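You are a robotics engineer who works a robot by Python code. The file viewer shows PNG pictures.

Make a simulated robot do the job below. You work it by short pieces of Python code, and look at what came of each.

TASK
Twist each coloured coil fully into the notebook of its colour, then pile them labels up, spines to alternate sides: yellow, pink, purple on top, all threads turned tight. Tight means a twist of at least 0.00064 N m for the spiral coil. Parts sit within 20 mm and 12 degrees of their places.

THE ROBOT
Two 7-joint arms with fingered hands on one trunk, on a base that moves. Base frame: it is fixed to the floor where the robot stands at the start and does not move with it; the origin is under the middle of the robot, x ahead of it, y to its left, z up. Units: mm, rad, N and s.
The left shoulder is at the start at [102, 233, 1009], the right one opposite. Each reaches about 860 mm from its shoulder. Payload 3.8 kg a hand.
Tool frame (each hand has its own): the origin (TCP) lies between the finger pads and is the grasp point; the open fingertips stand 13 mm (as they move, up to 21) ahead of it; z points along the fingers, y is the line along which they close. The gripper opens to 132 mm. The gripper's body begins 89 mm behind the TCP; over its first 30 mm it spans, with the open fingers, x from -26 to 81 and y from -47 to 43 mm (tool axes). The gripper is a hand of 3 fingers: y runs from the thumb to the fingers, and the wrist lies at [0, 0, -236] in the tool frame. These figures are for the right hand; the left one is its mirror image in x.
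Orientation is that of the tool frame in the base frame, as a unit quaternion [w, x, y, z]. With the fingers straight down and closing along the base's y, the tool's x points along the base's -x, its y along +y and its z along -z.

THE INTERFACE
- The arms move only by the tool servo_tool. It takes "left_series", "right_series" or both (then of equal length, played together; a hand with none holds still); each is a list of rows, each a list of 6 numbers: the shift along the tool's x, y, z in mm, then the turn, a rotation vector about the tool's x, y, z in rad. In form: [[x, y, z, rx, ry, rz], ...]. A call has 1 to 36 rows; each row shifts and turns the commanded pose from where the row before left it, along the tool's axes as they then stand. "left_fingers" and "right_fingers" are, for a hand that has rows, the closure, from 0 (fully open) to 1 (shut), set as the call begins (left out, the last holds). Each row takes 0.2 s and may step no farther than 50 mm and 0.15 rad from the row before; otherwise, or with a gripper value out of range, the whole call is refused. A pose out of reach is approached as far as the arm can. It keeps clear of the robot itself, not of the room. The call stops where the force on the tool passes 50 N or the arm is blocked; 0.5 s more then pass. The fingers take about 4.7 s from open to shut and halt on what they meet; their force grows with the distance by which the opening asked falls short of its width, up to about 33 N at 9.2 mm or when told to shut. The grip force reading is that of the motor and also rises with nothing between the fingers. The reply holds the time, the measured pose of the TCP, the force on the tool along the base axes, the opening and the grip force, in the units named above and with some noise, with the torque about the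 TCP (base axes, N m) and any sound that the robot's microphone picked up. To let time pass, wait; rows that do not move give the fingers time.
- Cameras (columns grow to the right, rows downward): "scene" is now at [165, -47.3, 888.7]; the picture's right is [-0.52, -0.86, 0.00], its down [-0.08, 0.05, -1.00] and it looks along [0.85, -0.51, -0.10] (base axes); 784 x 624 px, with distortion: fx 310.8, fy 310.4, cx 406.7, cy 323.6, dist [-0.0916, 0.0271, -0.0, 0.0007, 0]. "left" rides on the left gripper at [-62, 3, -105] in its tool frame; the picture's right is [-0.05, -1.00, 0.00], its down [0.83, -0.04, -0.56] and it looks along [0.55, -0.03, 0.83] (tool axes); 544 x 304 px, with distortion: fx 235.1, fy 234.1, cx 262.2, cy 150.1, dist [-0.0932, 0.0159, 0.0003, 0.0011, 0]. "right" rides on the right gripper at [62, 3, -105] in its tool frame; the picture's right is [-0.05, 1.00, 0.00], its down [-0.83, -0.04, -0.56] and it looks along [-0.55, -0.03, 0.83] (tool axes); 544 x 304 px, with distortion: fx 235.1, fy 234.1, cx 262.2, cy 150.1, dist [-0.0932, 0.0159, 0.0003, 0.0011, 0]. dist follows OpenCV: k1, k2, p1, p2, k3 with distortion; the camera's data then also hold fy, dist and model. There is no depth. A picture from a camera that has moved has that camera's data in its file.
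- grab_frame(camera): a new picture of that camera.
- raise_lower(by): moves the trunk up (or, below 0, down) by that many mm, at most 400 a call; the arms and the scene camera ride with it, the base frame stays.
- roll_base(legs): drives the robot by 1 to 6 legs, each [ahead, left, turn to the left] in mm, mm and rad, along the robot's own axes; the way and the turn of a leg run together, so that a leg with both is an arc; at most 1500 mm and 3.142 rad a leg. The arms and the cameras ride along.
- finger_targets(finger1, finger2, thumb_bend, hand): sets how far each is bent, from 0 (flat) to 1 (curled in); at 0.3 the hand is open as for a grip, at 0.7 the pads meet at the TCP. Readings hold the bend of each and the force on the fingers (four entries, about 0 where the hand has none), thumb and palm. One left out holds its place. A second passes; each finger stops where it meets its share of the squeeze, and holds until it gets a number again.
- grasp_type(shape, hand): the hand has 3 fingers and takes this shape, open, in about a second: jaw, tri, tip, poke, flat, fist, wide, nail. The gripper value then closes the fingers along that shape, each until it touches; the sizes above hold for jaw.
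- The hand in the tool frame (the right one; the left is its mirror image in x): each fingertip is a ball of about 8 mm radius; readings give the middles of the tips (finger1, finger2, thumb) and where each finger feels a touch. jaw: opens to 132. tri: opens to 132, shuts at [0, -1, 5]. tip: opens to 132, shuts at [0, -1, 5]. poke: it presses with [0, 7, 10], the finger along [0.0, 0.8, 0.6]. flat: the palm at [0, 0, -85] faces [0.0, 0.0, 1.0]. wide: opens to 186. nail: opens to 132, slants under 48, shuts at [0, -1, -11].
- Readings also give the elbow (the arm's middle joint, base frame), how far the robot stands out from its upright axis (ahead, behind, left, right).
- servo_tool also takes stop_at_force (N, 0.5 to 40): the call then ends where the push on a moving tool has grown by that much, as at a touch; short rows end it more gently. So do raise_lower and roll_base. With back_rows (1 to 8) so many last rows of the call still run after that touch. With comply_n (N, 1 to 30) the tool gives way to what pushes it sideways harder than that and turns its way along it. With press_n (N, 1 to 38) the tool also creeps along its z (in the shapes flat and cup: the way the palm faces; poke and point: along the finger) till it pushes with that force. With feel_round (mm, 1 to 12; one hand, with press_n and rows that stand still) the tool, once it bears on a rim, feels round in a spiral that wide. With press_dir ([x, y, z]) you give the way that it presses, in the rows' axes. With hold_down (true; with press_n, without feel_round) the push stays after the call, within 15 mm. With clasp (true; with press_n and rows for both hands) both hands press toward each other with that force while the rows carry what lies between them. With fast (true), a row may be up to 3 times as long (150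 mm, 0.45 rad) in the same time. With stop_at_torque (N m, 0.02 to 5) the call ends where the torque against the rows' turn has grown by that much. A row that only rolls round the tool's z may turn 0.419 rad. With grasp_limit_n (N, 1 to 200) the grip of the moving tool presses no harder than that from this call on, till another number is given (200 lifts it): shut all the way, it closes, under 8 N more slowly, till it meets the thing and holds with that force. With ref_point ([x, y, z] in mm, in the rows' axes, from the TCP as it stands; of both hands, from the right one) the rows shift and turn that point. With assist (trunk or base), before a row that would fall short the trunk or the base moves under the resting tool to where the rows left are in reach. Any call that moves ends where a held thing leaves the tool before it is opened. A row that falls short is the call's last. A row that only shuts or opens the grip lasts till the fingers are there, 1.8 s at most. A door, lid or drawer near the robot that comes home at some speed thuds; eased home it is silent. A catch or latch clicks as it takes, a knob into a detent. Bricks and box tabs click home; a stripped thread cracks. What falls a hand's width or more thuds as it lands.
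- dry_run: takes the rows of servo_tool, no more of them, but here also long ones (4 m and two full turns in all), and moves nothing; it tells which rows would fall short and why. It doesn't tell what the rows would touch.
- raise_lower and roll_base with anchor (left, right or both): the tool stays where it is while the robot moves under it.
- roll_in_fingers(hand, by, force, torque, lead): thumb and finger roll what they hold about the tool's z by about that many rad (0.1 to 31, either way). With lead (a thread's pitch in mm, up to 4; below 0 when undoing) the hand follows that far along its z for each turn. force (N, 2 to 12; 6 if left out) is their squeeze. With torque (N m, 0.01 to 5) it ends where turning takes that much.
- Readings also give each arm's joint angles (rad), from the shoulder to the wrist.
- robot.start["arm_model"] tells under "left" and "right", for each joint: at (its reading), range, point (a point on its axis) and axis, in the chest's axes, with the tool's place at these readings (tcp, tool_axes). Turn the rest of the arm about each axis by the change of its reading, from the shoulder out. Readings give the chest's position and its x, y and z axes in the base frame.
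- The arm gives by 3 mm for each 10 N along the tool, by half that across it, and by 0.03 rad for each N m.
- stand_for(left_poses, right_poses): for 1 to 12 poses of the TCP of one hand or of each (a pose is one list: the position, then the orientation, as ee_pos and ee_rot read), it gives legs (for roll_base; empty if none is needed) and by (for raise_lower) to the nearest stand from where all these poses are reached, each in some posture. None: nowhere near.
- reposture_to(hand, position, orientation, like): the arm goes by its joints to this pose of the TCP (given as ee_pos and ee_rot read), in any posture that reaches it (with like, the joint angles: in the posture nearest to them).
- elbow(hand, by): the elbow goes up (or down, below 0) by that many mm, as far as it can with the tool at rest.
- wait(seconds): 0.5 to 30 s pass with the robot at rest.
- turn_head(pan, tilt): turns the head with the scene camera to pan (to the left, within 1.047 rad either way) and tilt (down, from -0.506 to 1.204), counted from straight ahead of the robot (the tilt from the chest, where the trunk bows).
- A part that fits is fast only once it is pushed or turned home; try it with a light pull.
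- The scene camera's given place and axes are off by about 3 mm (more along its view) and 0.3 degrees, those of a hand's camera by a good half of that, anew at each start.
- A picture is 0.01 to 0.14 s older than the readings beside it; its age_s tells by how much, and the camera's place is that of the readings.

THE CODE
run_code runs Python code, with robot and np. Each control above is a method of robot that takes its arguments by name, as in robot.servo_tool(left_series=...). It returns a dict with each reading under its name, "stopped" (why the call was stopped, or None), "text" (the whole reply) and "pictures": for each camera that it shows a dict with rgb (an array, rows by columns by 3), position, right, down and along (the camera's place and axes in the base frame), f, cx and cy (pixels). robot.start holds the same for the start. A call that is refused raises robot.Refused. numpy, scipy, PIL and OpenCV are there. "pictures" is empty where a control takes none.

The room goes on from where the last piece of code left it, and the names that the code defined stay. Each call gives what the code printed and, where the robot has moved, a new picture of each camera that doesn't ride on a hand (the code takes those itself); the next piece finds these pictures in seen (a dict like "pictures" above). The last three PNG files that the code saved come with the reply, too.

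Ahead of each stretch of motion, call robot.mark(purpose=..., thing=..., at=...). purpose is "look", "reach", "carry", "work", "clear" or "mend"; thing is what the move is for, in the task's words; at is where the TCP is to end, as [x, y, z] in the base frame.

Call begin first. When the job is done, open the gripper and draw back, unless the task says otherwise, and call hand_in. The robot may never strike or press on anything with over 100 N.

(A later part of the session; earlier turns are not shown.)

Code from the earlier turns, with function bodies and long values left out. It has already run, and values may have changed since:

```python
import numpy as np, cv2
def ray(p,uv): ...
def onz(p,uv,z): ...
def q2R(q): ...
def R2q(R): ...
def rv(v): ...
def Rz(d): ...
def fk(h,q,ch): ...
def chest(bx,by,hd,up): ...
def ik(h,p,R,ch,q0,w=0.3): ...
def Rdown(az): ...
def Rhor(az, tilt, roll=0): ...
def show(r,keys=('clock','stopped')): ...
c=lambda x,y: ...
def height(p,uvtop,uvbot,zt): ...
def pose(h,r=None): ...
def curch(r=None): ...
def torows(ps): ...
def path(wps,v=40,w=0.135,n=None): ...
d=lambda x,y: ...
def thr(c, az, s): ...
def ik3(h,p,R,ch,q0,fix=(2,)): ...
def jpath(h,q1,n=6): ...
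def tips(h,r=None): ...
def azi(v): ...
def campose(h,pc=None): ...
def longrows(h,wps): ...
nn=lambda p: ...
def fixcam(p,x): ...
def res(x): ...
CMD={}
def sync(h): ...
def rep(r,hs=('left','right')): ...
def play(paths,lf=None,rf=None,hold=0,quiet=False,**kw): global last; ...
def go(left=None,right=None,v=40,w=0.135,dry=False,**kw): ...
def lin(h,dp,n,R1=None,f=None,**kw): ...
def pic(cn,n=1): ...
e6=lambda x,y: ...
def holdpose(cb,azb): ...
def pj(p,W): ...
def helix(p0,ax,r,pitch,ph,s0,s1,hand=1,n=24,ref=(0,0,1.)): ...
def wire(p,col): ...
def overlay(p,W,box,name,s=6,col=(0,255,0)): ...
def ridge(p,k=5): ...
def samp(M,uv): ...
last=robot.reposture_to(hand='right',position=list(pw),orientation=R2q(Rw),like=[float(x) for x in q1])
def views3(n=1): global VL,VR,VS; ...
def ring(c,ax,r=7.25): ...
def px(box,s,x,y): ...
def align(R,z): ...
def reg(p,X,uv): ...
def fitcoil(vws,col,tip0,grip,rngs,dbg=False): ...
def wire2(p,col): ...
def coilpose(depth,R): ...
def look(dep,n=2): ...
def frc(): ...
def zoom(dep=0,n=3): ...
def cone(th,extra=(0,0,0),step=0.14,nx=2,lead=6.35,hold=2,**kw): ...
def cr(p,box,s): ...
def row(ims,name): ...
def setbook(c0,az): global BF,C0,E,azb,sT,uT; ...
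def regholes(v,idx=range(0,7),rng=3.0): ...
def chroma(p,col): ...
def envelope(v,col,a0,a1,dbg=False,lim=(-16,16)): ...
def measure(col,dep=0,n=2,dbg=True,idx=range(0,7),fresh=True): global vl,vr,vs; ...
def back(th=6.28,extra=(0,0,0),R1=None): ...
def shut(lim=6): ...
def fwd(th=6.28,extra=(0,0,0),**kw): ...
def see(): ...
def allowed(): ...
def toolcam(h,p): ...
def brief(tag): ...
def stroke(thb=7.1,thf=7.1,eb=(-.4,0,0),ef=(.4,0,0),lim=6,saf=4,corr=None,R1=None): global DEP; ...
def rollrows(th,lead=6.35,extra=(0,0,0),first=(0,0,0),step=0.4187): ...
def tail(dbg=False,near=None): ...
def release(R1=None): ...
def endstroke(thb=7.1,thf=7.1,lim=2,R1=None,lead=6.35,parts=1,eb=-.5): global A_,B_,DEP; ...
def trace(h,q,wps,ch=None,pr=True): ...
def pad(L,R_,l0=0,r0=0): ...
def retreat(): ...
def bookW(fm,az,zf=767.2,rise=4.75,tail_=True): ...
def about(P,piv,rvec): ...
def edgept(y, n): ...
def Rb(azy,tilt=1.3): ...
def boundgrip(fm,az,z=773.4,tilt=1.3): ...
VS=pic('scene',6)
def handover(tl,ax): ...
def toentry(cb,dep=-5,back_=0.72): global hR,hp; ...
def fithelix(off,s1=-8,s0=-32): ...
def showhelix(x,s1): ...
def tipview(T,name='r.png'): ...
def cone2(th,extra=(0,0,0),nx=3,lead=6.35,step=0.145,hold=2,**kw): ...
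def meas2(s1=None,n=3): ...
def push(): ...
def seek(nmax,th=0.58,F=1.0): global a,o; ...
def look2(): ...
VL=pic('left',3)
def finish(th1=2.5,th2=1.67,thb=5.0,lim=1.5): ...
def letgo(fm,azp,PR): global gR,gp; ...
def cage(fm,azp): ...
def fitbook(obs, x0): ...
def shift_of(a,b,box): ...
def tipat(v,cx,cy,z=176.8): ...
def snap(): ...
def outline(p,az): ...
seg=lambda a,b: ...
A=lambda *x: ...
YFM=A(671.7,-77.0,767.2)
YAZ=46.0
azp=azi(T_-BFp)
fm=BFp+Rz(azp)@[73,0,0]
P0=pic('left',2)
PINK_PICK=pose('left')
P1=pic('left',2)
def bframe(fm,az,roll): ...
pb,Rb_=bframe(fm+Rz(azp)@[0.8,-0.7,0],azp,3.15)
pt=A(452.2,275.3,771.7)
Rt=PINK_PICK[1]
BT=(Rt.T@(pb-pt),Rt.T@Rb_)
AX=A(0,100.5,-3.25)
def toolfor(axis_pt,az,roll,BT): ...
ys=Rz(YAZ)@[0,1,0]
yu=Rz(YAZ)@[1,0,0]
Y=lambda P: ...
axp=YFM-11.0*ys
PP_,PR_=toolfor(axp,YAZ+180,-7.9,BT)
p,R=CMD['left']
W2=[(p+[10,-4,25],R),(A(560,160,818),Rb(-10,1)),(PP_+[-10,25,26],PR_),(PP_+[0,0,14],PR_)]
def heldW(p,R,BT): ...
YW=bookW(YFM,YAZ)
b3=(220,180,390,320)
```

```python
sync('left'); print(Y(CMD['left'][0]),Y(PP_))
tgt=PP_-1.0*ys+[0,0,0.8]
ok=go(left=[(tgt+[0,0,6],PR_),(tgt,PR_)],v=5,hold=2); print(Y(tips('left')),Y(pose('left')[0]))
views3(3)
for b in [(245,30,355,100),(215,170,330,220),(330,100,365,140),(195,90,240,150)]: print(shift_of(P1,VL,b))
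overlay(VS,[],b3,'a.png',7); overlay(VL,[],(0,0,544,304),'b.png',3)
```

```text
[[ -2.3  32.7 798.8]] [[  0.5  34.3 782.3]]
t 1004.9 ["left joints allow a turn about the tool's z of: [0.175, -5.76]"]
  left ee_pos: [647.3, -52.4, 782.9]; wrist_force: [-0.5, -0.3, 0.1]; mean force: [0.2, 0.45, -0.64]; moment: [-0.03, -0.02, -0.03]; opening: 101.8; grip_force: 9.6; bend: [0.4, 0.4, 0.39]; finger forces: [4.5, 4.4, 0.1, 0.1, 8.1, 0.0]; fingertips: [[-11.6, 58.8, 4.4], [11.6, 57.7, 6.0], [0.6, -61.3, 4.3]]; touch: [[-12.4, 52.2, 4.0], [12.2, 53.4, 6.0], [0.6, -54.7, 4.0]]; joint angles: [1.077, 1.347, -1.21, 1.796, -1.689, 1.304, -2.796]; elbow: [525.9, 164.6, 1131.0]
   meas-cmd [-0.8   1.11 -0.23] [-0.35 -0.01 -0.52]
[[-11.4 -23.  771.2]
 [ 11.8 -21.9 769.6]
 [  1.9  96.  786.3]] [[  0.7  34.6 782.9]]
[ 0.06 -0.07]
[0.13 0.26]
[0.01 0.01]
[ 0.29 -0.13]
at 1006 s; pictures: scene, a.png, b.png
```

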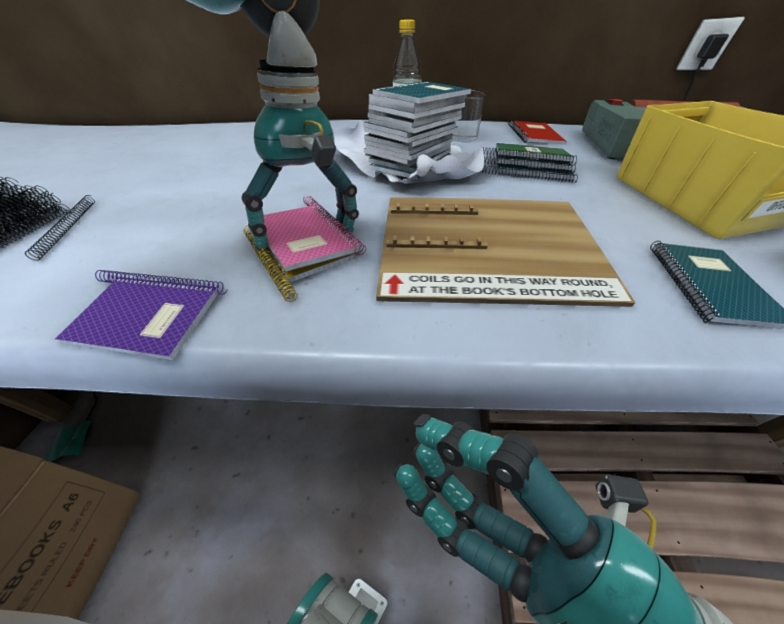

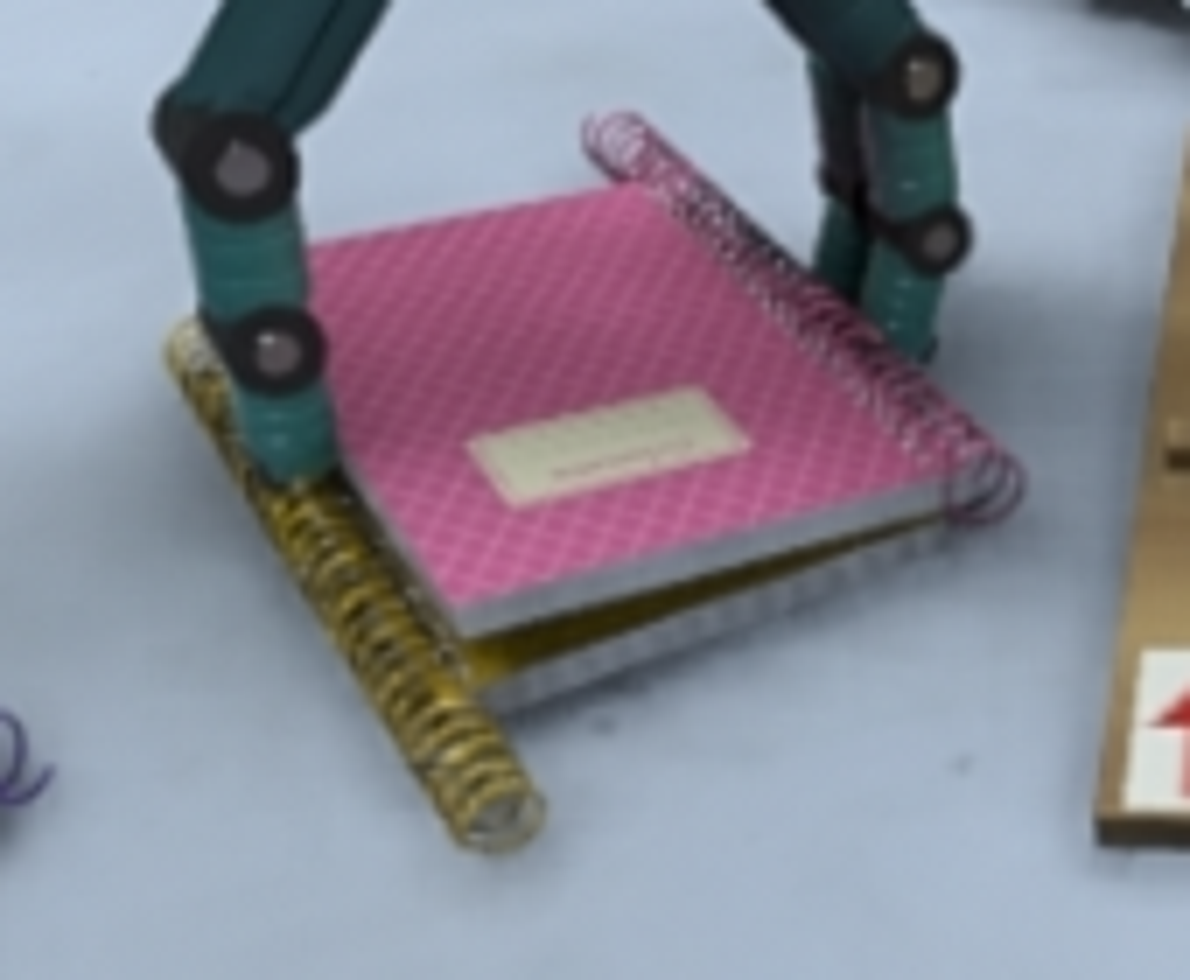

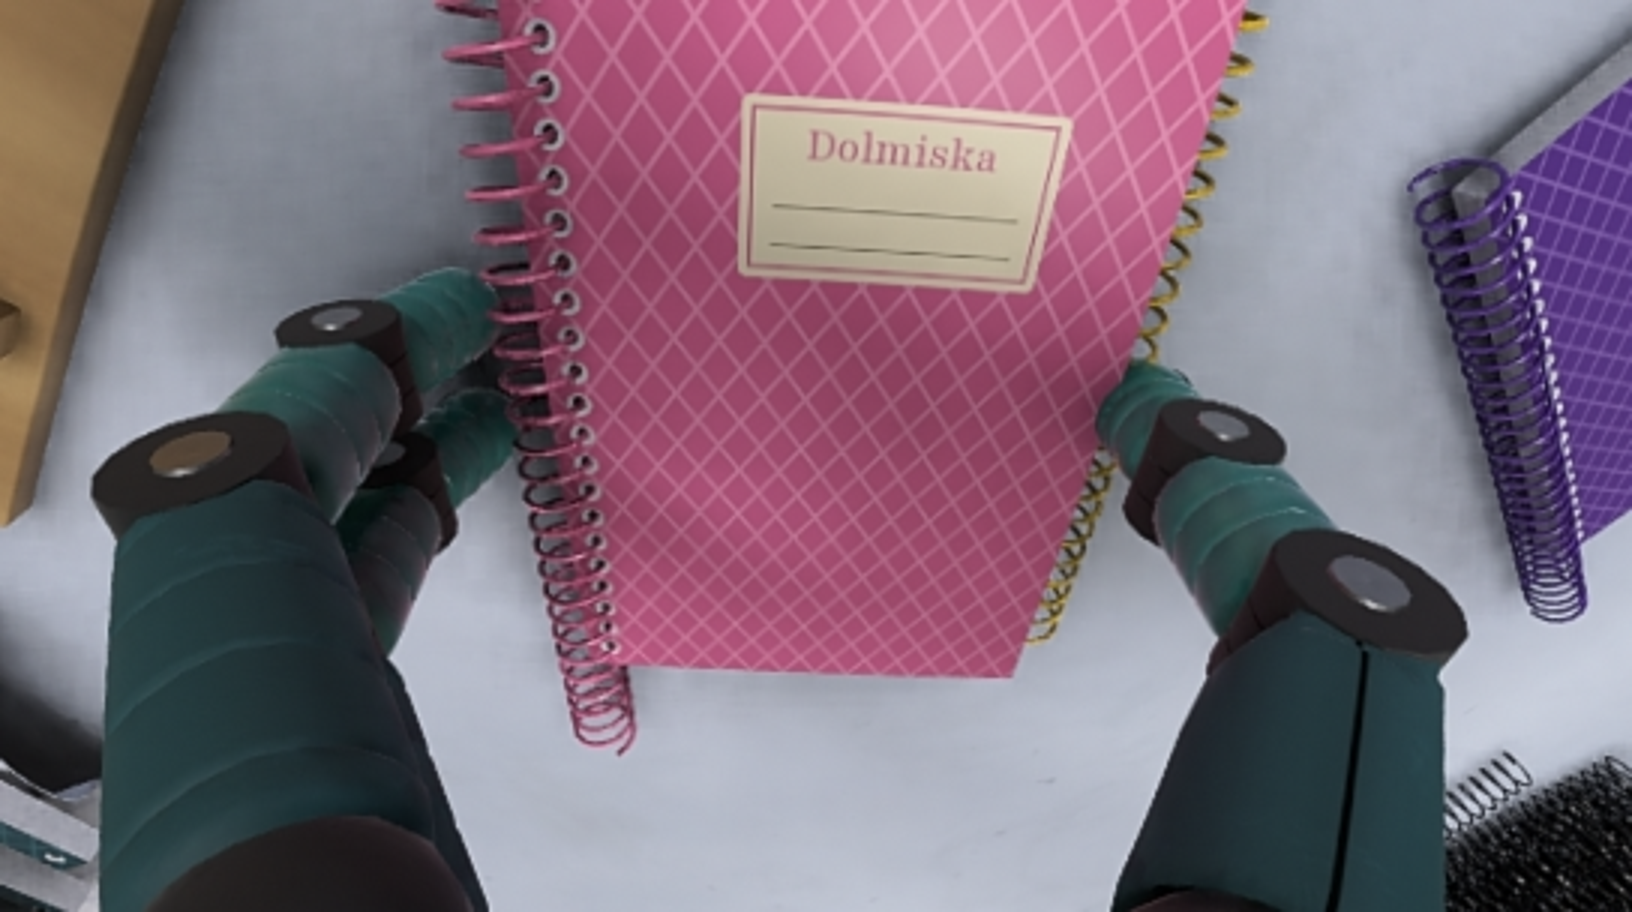

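```python
def tang(V,uv,zax,R=8,sgn=1):
    o,dd=ray(V,uv); s0=(o-YFM)@ys; ds=dd@ys; dz=dd[2]; s_at=s0+ds*(zax-o[2])/dz
    return round(float((onz(V,uv,zax)-YFM)@yu),1), round(float(s_at-sgn*R*np.hypot(ds,dz)/abs(dz)),1)
print([tang(VL,d(*q),768.7) for q in [(1269,20),(1168,320),(1054,635)]])
print(Y([onz(VL,d(*q),788) for q in [(1246,0),(1140,345),(1013,677)]]))
print(Y(onz(VS,px(b3,7,457,605),788)), Y(campose('left',VL)[0]))
print([tang(VL,d(*q),770.7,sgn=-1) for q in [(441,55),(498,385),(573,730)]])
```

```text
[(-62.1, 99.7), (-9.2, 99.0), (80.4, 98.9)]
[[-63.4  90.1 788. ]
 [-12.8  90.2 788. ]
 [ 70.9  87.4 788. ]]
[[-73.1  89.4 788. ]] [[  3.2  32.9 780.5]]
[(-51.2, -8.9), (1.5, -9.2), (102.1, -9.1)]
at 1006 s; pictures: none, as the robot has not moved
```

```python
ok=lin('left',-2.6*ys+[0,0,-0.4],2,hold=2); print(Y(tips('left')),Y(pose('left')[0]))
VL0=VL; views3(2)
print(shift_of(VL0,VL,(245,30,355,100)))
overlay(VS,[],b3,'a.png',7); overlay(VL,[],(0,0,544,304),'b.png',3)
```

```text
t 1008.8 ["left joints allow a turn about the tool's z of: [0.175, -5.76]"]
  left ee_pos: [648.7, -54.3, 781.4]; wrist_force: [-0.7, 0.2, 0.1]; mean force: [-0.52, 0.23, 0.04]; moment: [-0.04, -0.05, -0.03]; opening: 101.8; grip_force: 8.8; bend: [0.4, 0.4, 0.39]; finger forces: [4.3, 4.4, 0.0, 0.1, 8.2, 0.1]; fingertips: [[-11.6, 58.8, 4.4], [11.6, 57.7, 6.0], [0.6, -61.3, 4.3]]; touch: [[-12.4, 52.1, 3.6], [12.2, 54.4, 5.9], [0.2, -55.5, 3.0]]; joint angles: [1.079, 1.342, -1.21, 1.789, -1.689, 1.306, -2.8]; elbow: [528.2, 161.6, 1132.5]
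   meas-cmd [-1.27  1.02 -1.33] [-0.35 -0.01 -0.52]
[[-11.8 -25.4 769.7]
 [ 11.4 -24.3 768.1]
 [  1.5  93.7 784.8]] [[  0.4  32.3 781.4]]
[0.07 0.03]
at 1009 s; pictures: scene, a.png, b.png
```

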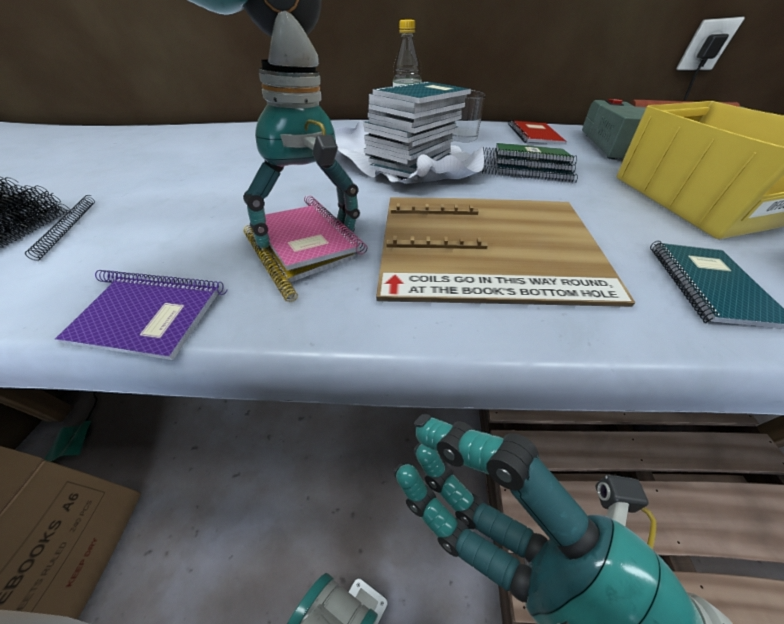

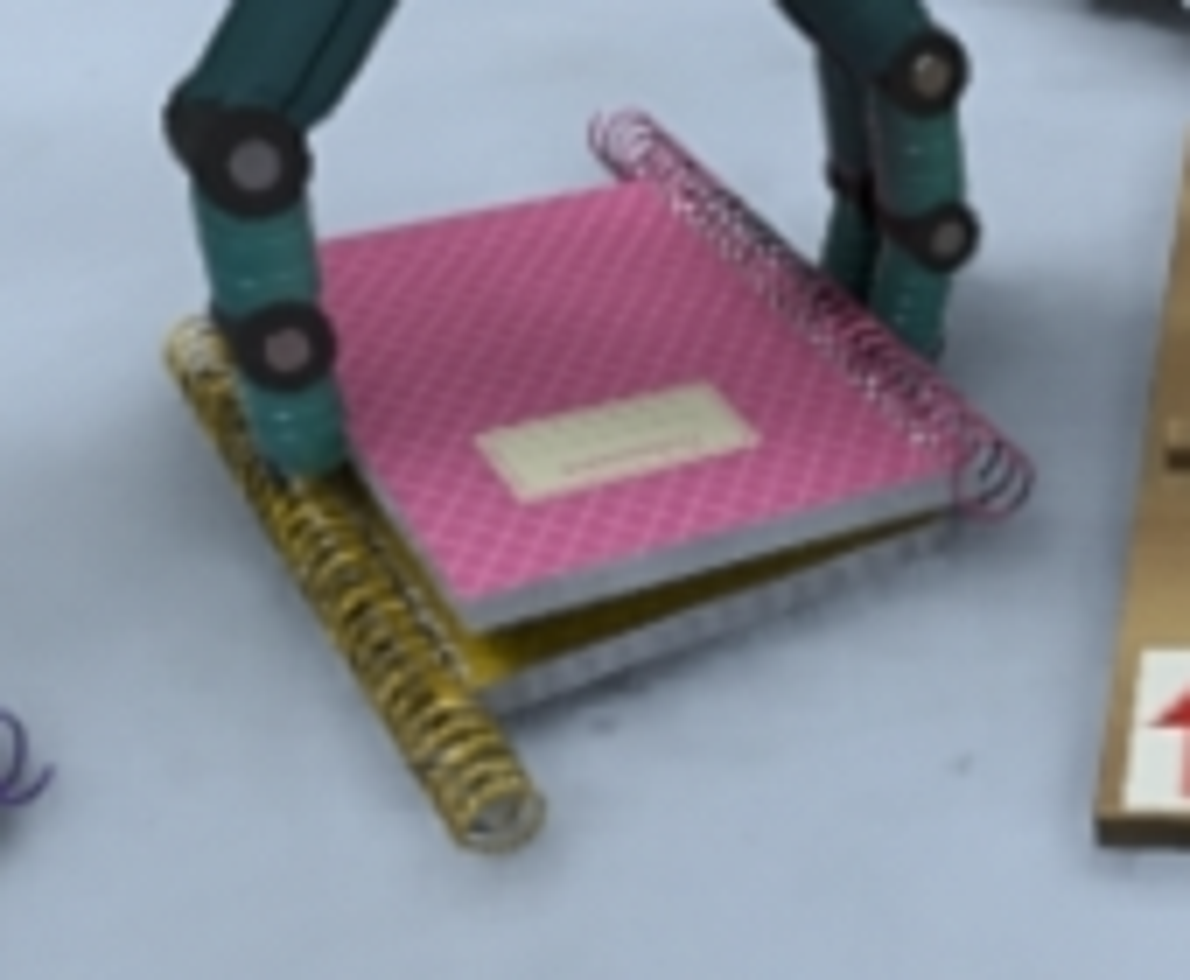

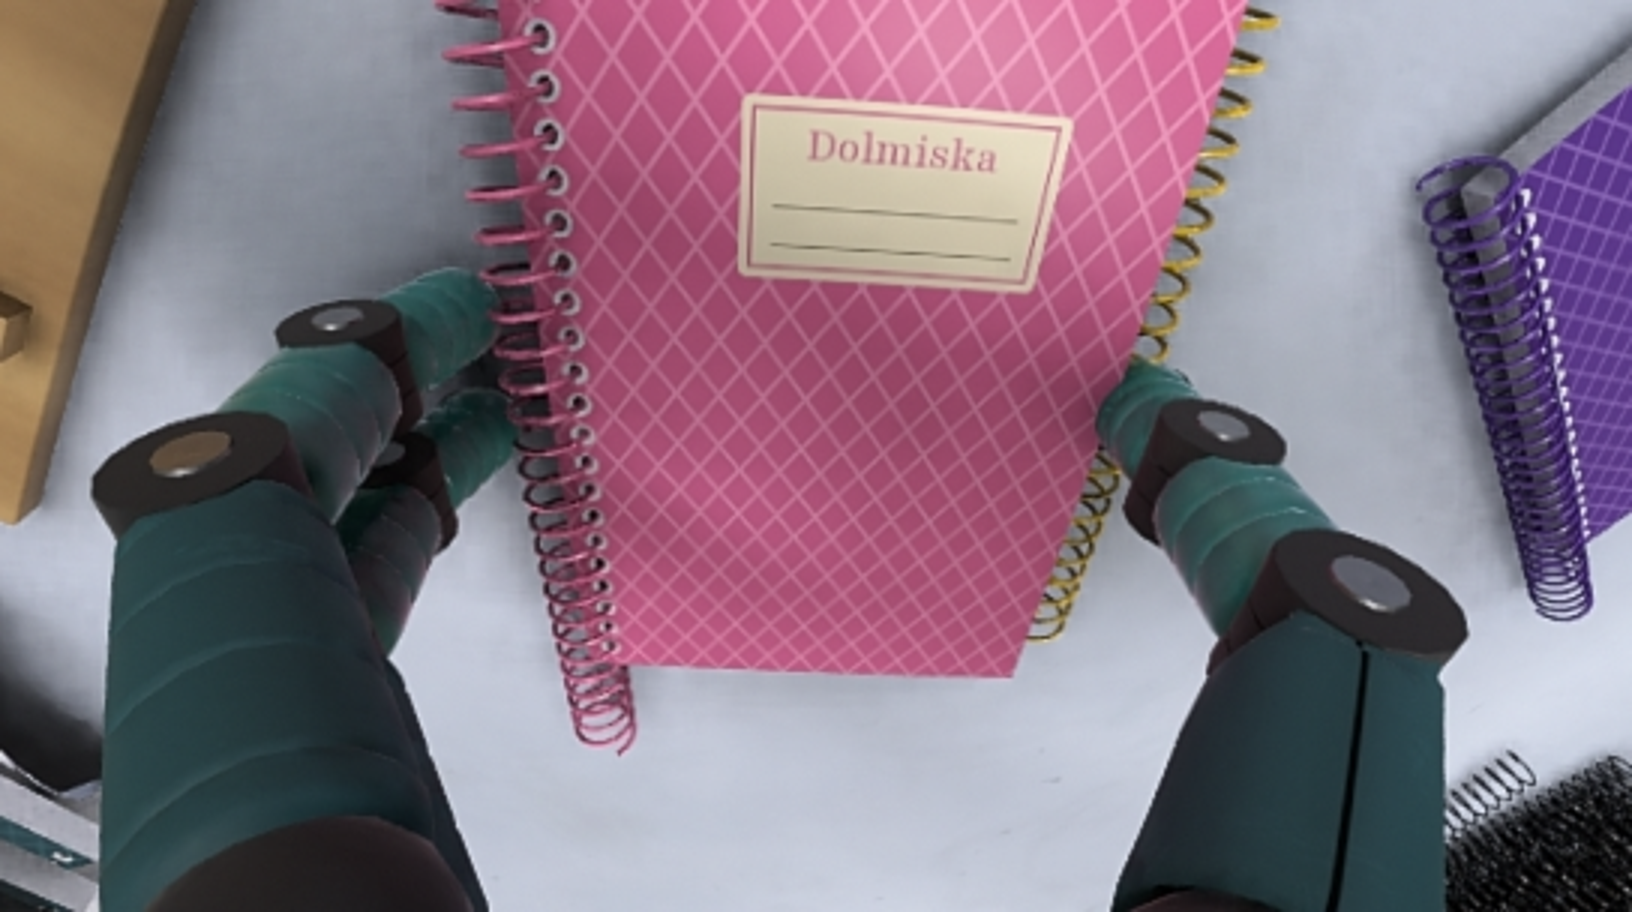

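```python
robot.mark(purpose='clear',thing='pink notebook',at=[645,-50,815])
PINK_REL=VL
ok=lin('left',[0,0,1.0],2,f=0.405,hold=2,grasp_limit_n=12); print(Y(tips('left')),Y(pose('left')[0]))
views3(3)
overlay(VS,[],b3,'a.png',7); overlay(VL,[],(0,0,544,304),'b.png',3)
```

```text
t 1011.1 ["left joints allow a turn about the tool's z of: [0.175, -5.76]"]
  left ee_pos: [648.6, -53.6, 782.7]; wrist_force: [0.4, -0.5, 0.0]; mean force: [-0.3, 0.17, -0.29]; moment: [-0.01, 0.01, 0.02]; opening: 109.4; grip_force: 0.1; bend: [0.37, 0.37, 0.37]; finger forces: [0.0, 0.0, 0.0, 0.0, 0.0, 0.0]; fingertips: [[-11.9, 63.6, 4.7], [12.3, 62.9, 5.5], [0.1, -64.7, 4.6]]; joint angles: [1.082, 1.34, -1.21, 1.787, -1.688, 1.309, -2.798]; elbow: [529.1, 161.6, 1129.6]
   meas-cmd [-1.37  1.72 -1.03] [-0.35 -0.01 -0.52]
[[-11.7 -29.5 770.1]
 [ 12.5 -28.9 769.3]
 [  1.4  97.6 786.3]] [[  0.8  32.9 782.7]]
at 1011 s; pictures: scene, a.png, b.png
```

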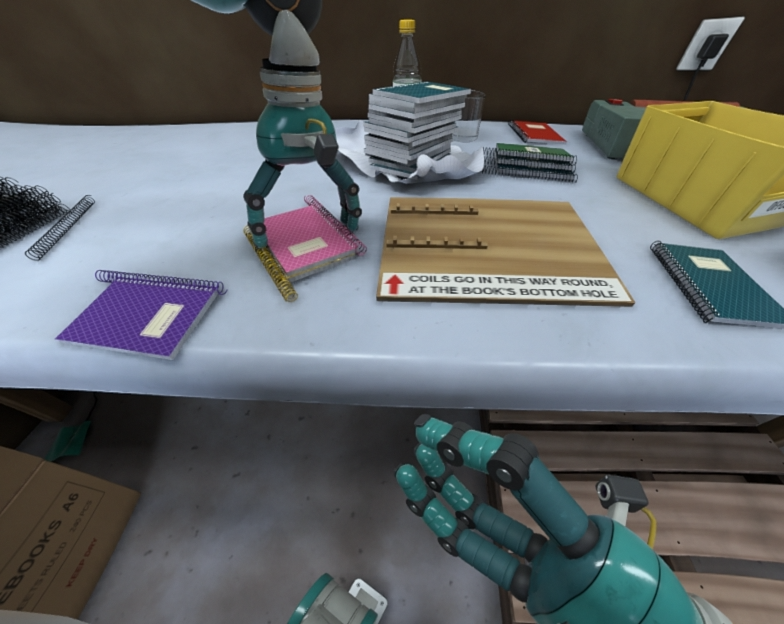

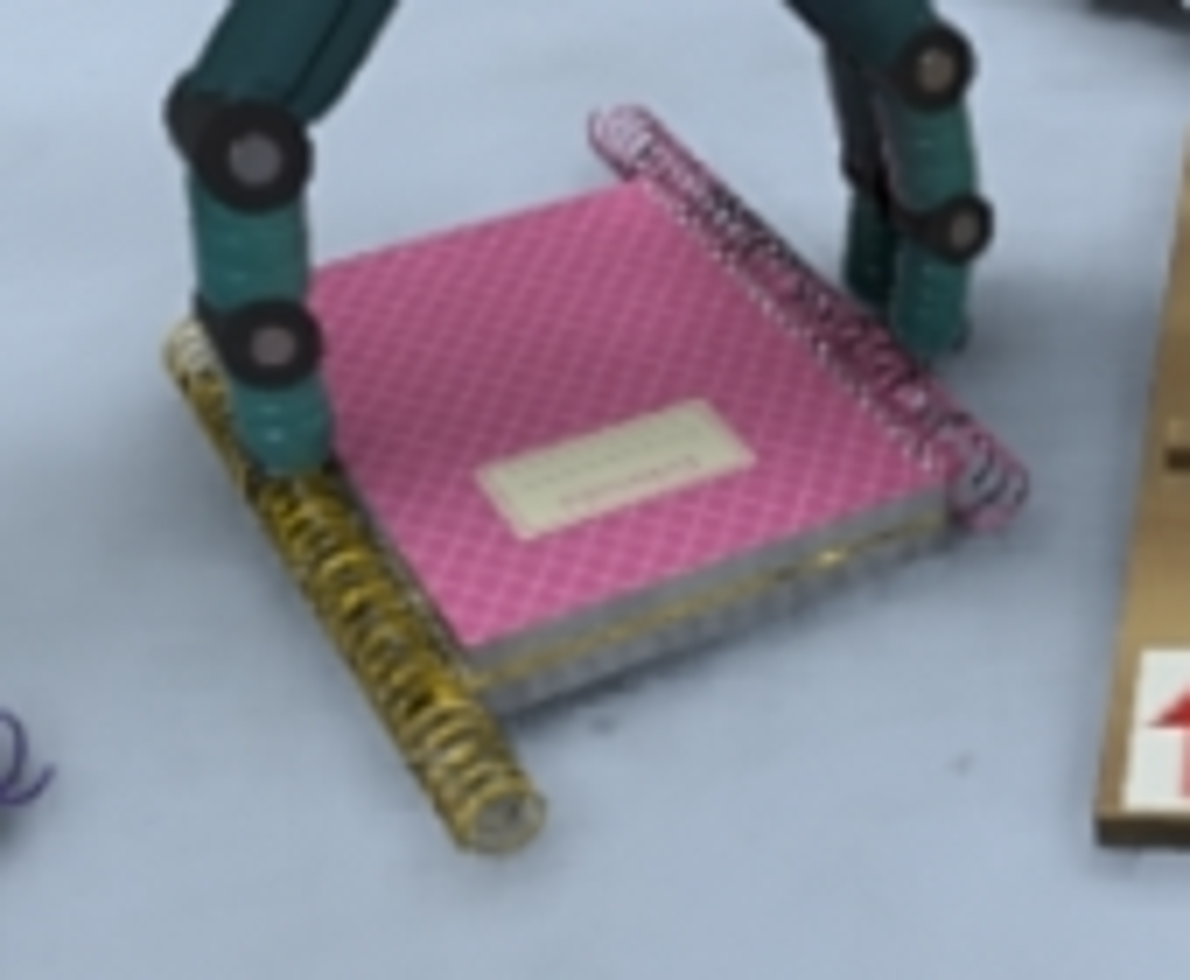

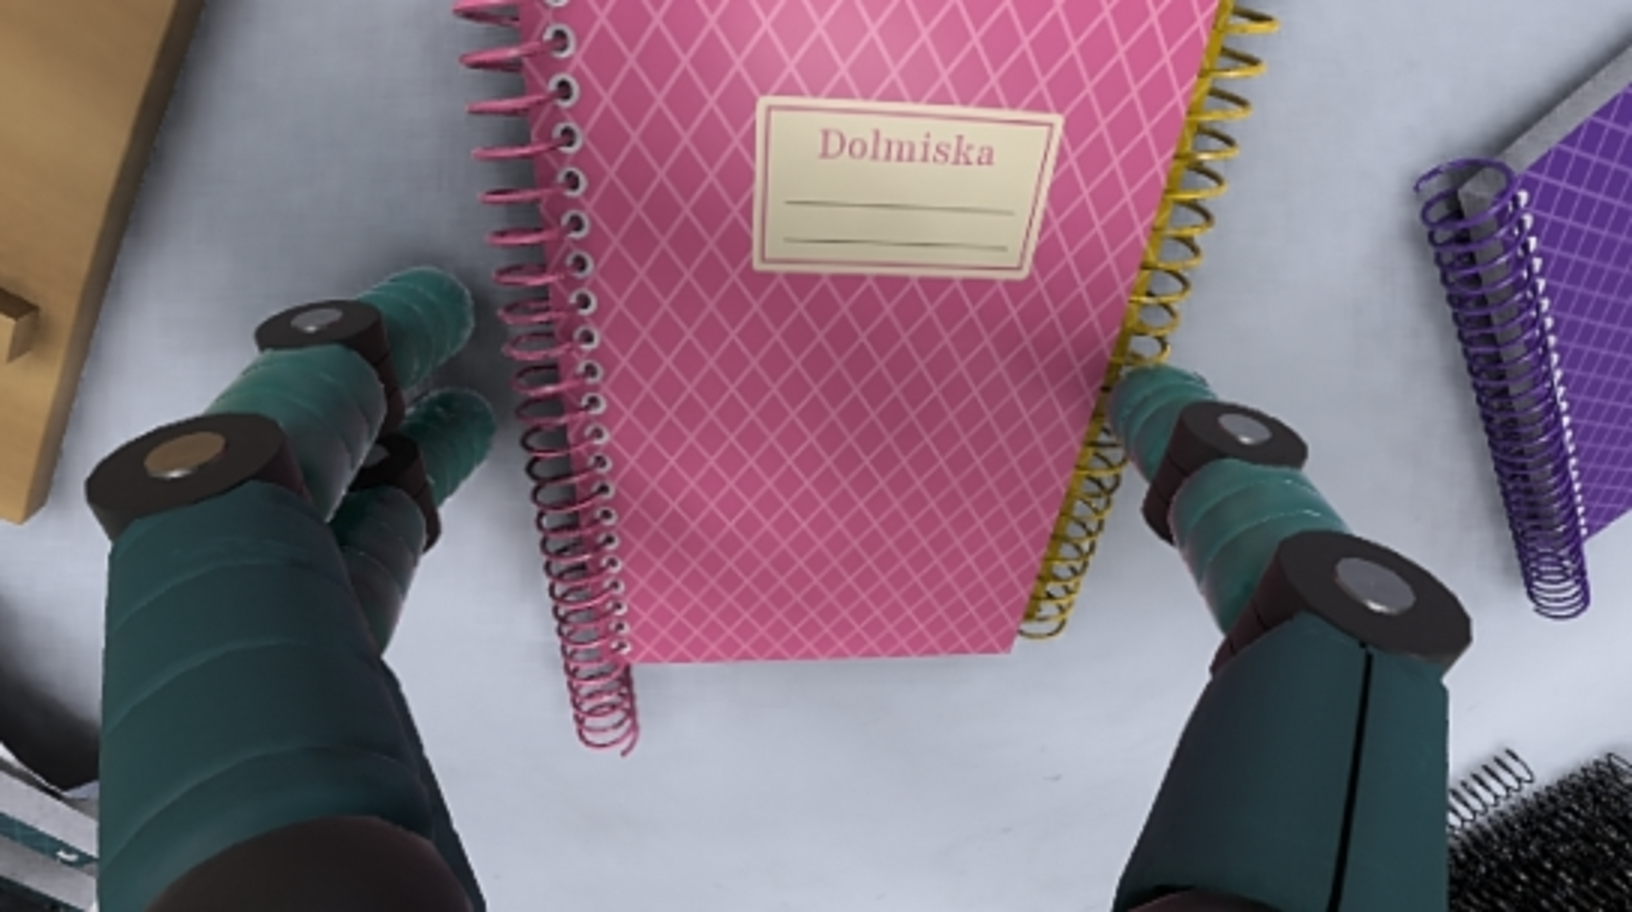

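```python
PILE2_L,PILE2_S=VL,VS
print([tang(VL,d(*q),768.7) for q in [(1279,22),(1177,318),(1063,630)]])
print('pink fore',Y([onz(VL,d(*q),777.9) for q in [(1221,0),(1120,335),(1011,652)]]), 'axis',[tang(VL,d(*q),769.7,sgn=-1) for q in [(459,60),(511,385),(576,730)]])
p,R=CMD['left']; hp=A(479.6,84.5,792)
W3=[(p+[0,0,22],R),(A(560,20,812),Rb(-20,-1)),(hp,Rb(2,3.7))]
if go(left=W3+[(hp-[0,0,20],Rb(2,3.7))],v=28,dry=True):
    robot.mark(purpose='reach',thing='purple notebook',at=[479.6,84.5,772])
    ok=go(left=W3,v=28); print(tips('left'))
    views3(3); overlay(VS,[],b3,'a.png',7); overlay(VL,[],(0,0,544,304),'b.png',3)
```

```text
[(-61.5, 99.4), (-9.4, 98.5), (78.7, 98.5)]
pink fore [[-63.1  91.5 777.9]
 [ -9.8  90.9 777.9]
 [ 74.3  89.4 777.9]] axis [(-50.1, -8.6), (2.3, -9.0), (103.3, -10.4)]
12 every row is in reach
left fingertips at the last pose, as now bent (base frame): [[542.0, 76.0, 769.0], [541.0, 100.0, 769.0], [414.0, 84.0, 762.0]]
t 1013.8 ["left joints allow a turn about the tool's z of: [1.222, -4.712]"]
  left ee_pos: [479.2, 85.4, 789.8]; wrist_force: [-0.3, -0.2, -0.7]; moment: [0.0, -0.02, 0.01]; opening: 109.4; grip_force: 0.1; bend: [0.37, 0.37, 0.37]; finger forces: [0.0, 0.0, 0.0, 0.0, 0.0, 0.0]; fingertips: [[-11.9, 63.6, 4.7], [12.3, 62.9, 5.5], [0.1, -64.7, 4.6]]; joint angles: [0.595, 2.0, -1.326, 2.452, -2.222, 0.658, -1.66]; elbow: [403.2, 249.2, 1267.8]
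   meas-cmd [-0.4  0.9 -2.2] [-0.21 -0.36 -0.3 ]
[[543.3   75.39 789.65]
 [541.94  99.56 788.71]
 [415.01  83.57 780.64]]
at 1014 s; pictures: scene, a.png, b.png
```

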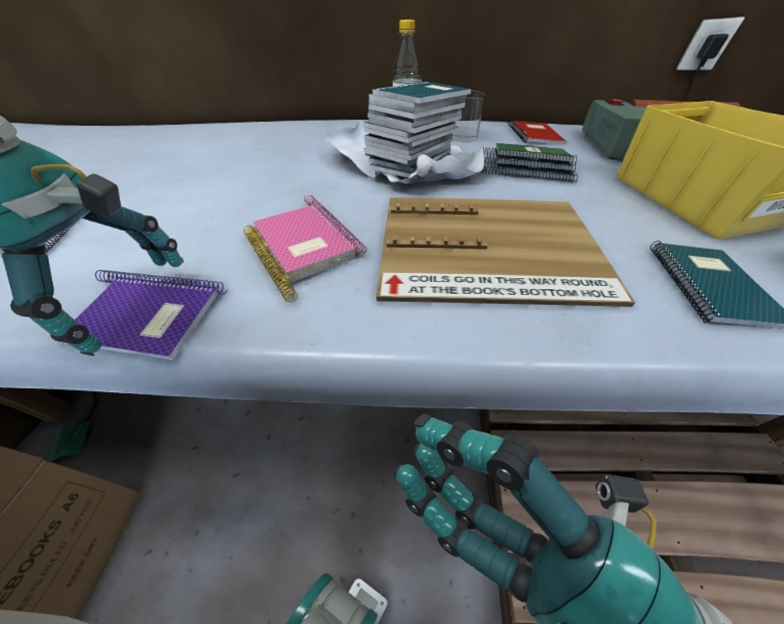

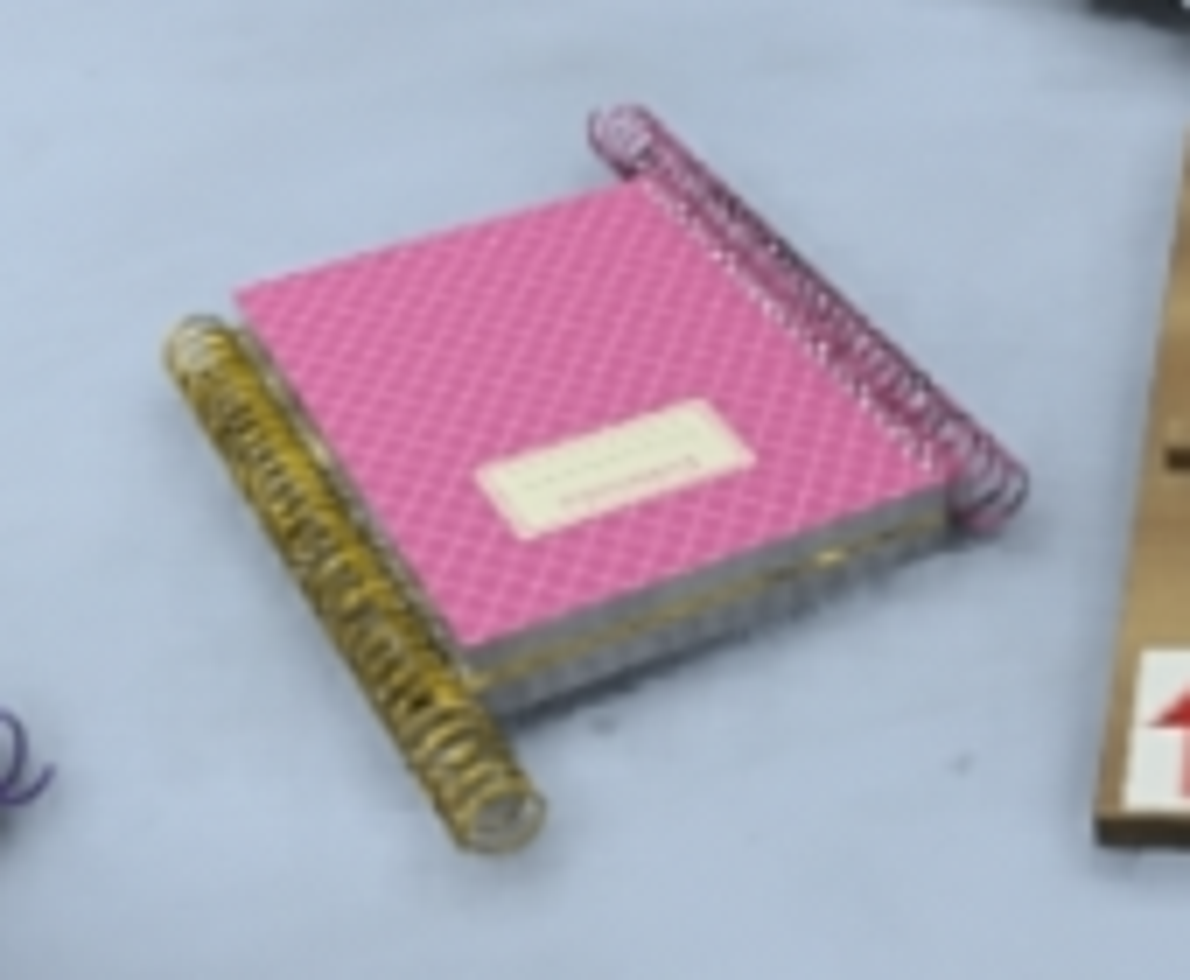

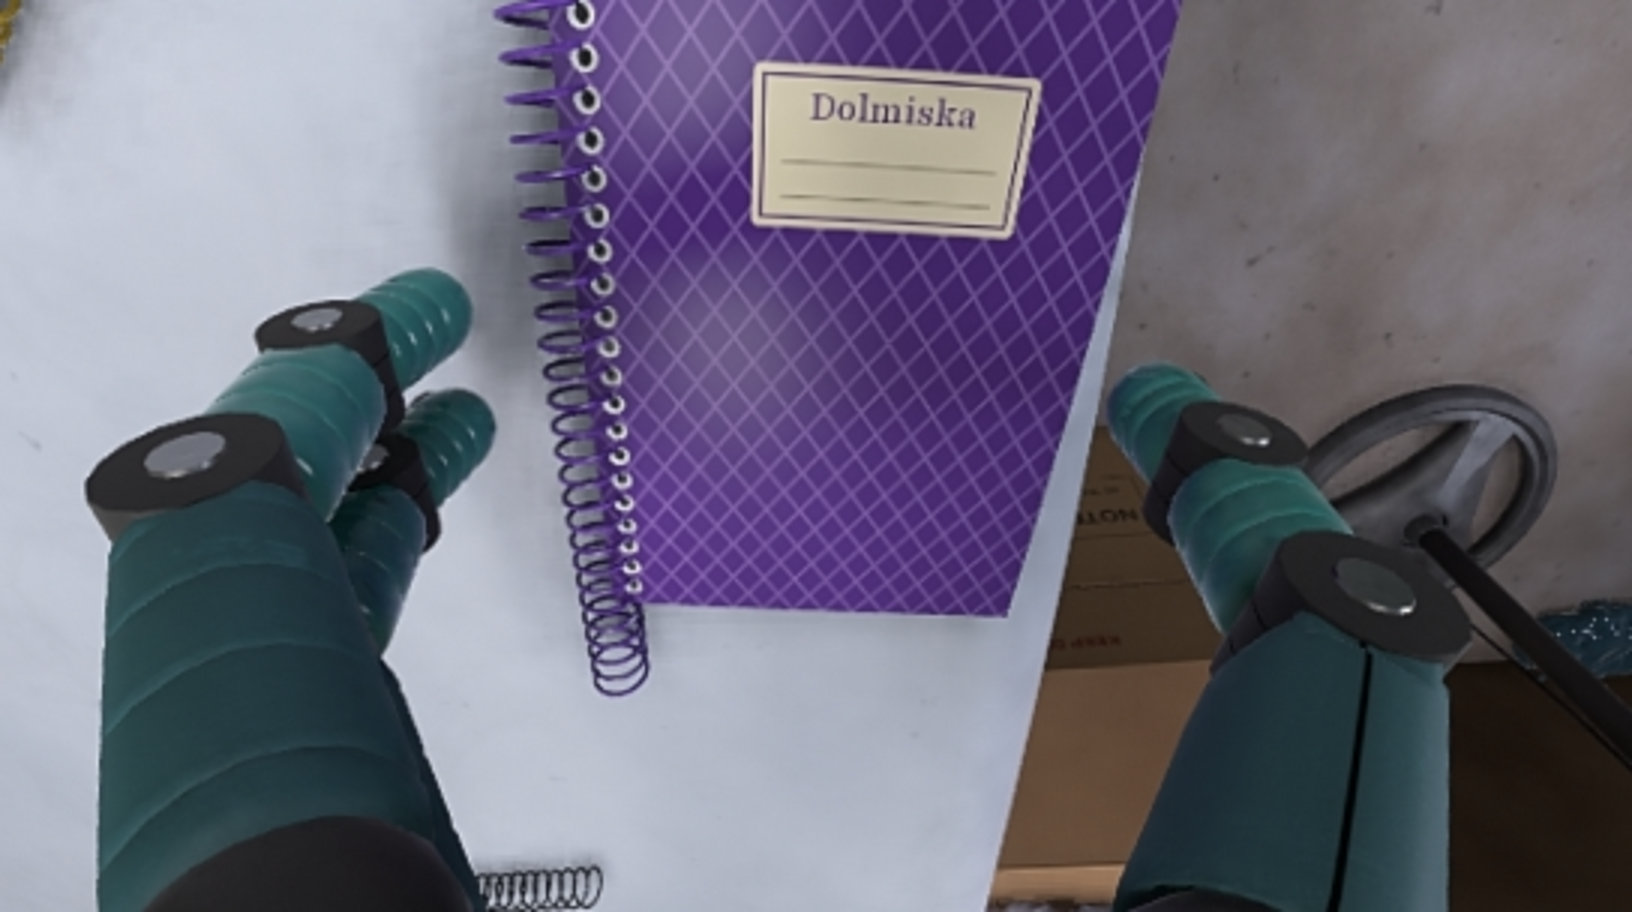

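```python
PILE2_S=VS; PUR_HOV=VL
BFp=onz(VL,d(1007,616),766.6); T_=onz(VL,d(1183,0),766.6); azp=azi(T_-BFp); fm=BFp+Rz(azp)@[72.5,0,0]
gp,gR=boundgrip(fm,azp,z=772.6,tilt=3.7); print(fm,azp,gp,nn(fm),campose('left',VL)[0],pose('left')[0])
overlay(VL,bookW(fm,azp,zf=766.6,rise=5.3),(0,0,544,304),'a.png',3)
sync('left')
if np.linalg.norm((gp-CMD['left'][0])[:2])<4:
    ok=go(left=[(gp+[0,0,9],gR),(gp,gR)],v=7,hold=2,lf=0.385); print(tips('left'))
    views3(2); print(campose('left',VL)[0]); overlay(VL,bookW(fm,azp,zf=766.6,rise=5.3),(0,0,544,304),'b.png',3); overlay(VS,[],(30,240,250,390),'c.png',6)
```

```text
[425.78  81.64 766.6 ] -87.80359751850897 [479.9   84.72 772.6 ] 18.86931720854824 [482.19  89.34 788.49] [479.2  85.4 789.8]
t 1015.0 ["left joints allow a turn about the tool's z of: [1.396, -4.538]"]
  left ee_pos: [477.6, 85.2, 772.6]; wrist_force: [-0.5, -0.4, -1.5]; mean force: [0.43, -0.14, 0.02]; moment: [0.02, 0.05, 0.02]; opening: 112.4; grip_force: 0.1; bend: [0.36, 0.36, 0.37]; finger forces: [0.0, 0.1, 0.0, 0.0, 0.0, 0.0]; fingertips: [[-11.1, 64.8, 4.0], [11.6, 64.6, 4.6], [0.0, -66.0, 3.3]]; joint angles: [0.581, 1.934, -1.33, 2.417, -2.26, 0.684, -1.625]; elbow: [411.8, 253.2, 1249.3]
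   meas-cmd [-2.3   0.48  0.  ] [ 0.17  0.22 -0.  ]
[[542.9   76.59 772.52]
 [541.87  99.27 771.98]
 [411.97  82.71 765.29]]
[480.58  86.35 771.12]
at 1015 s; pictures: scene, a.png, b.png, c.png
```

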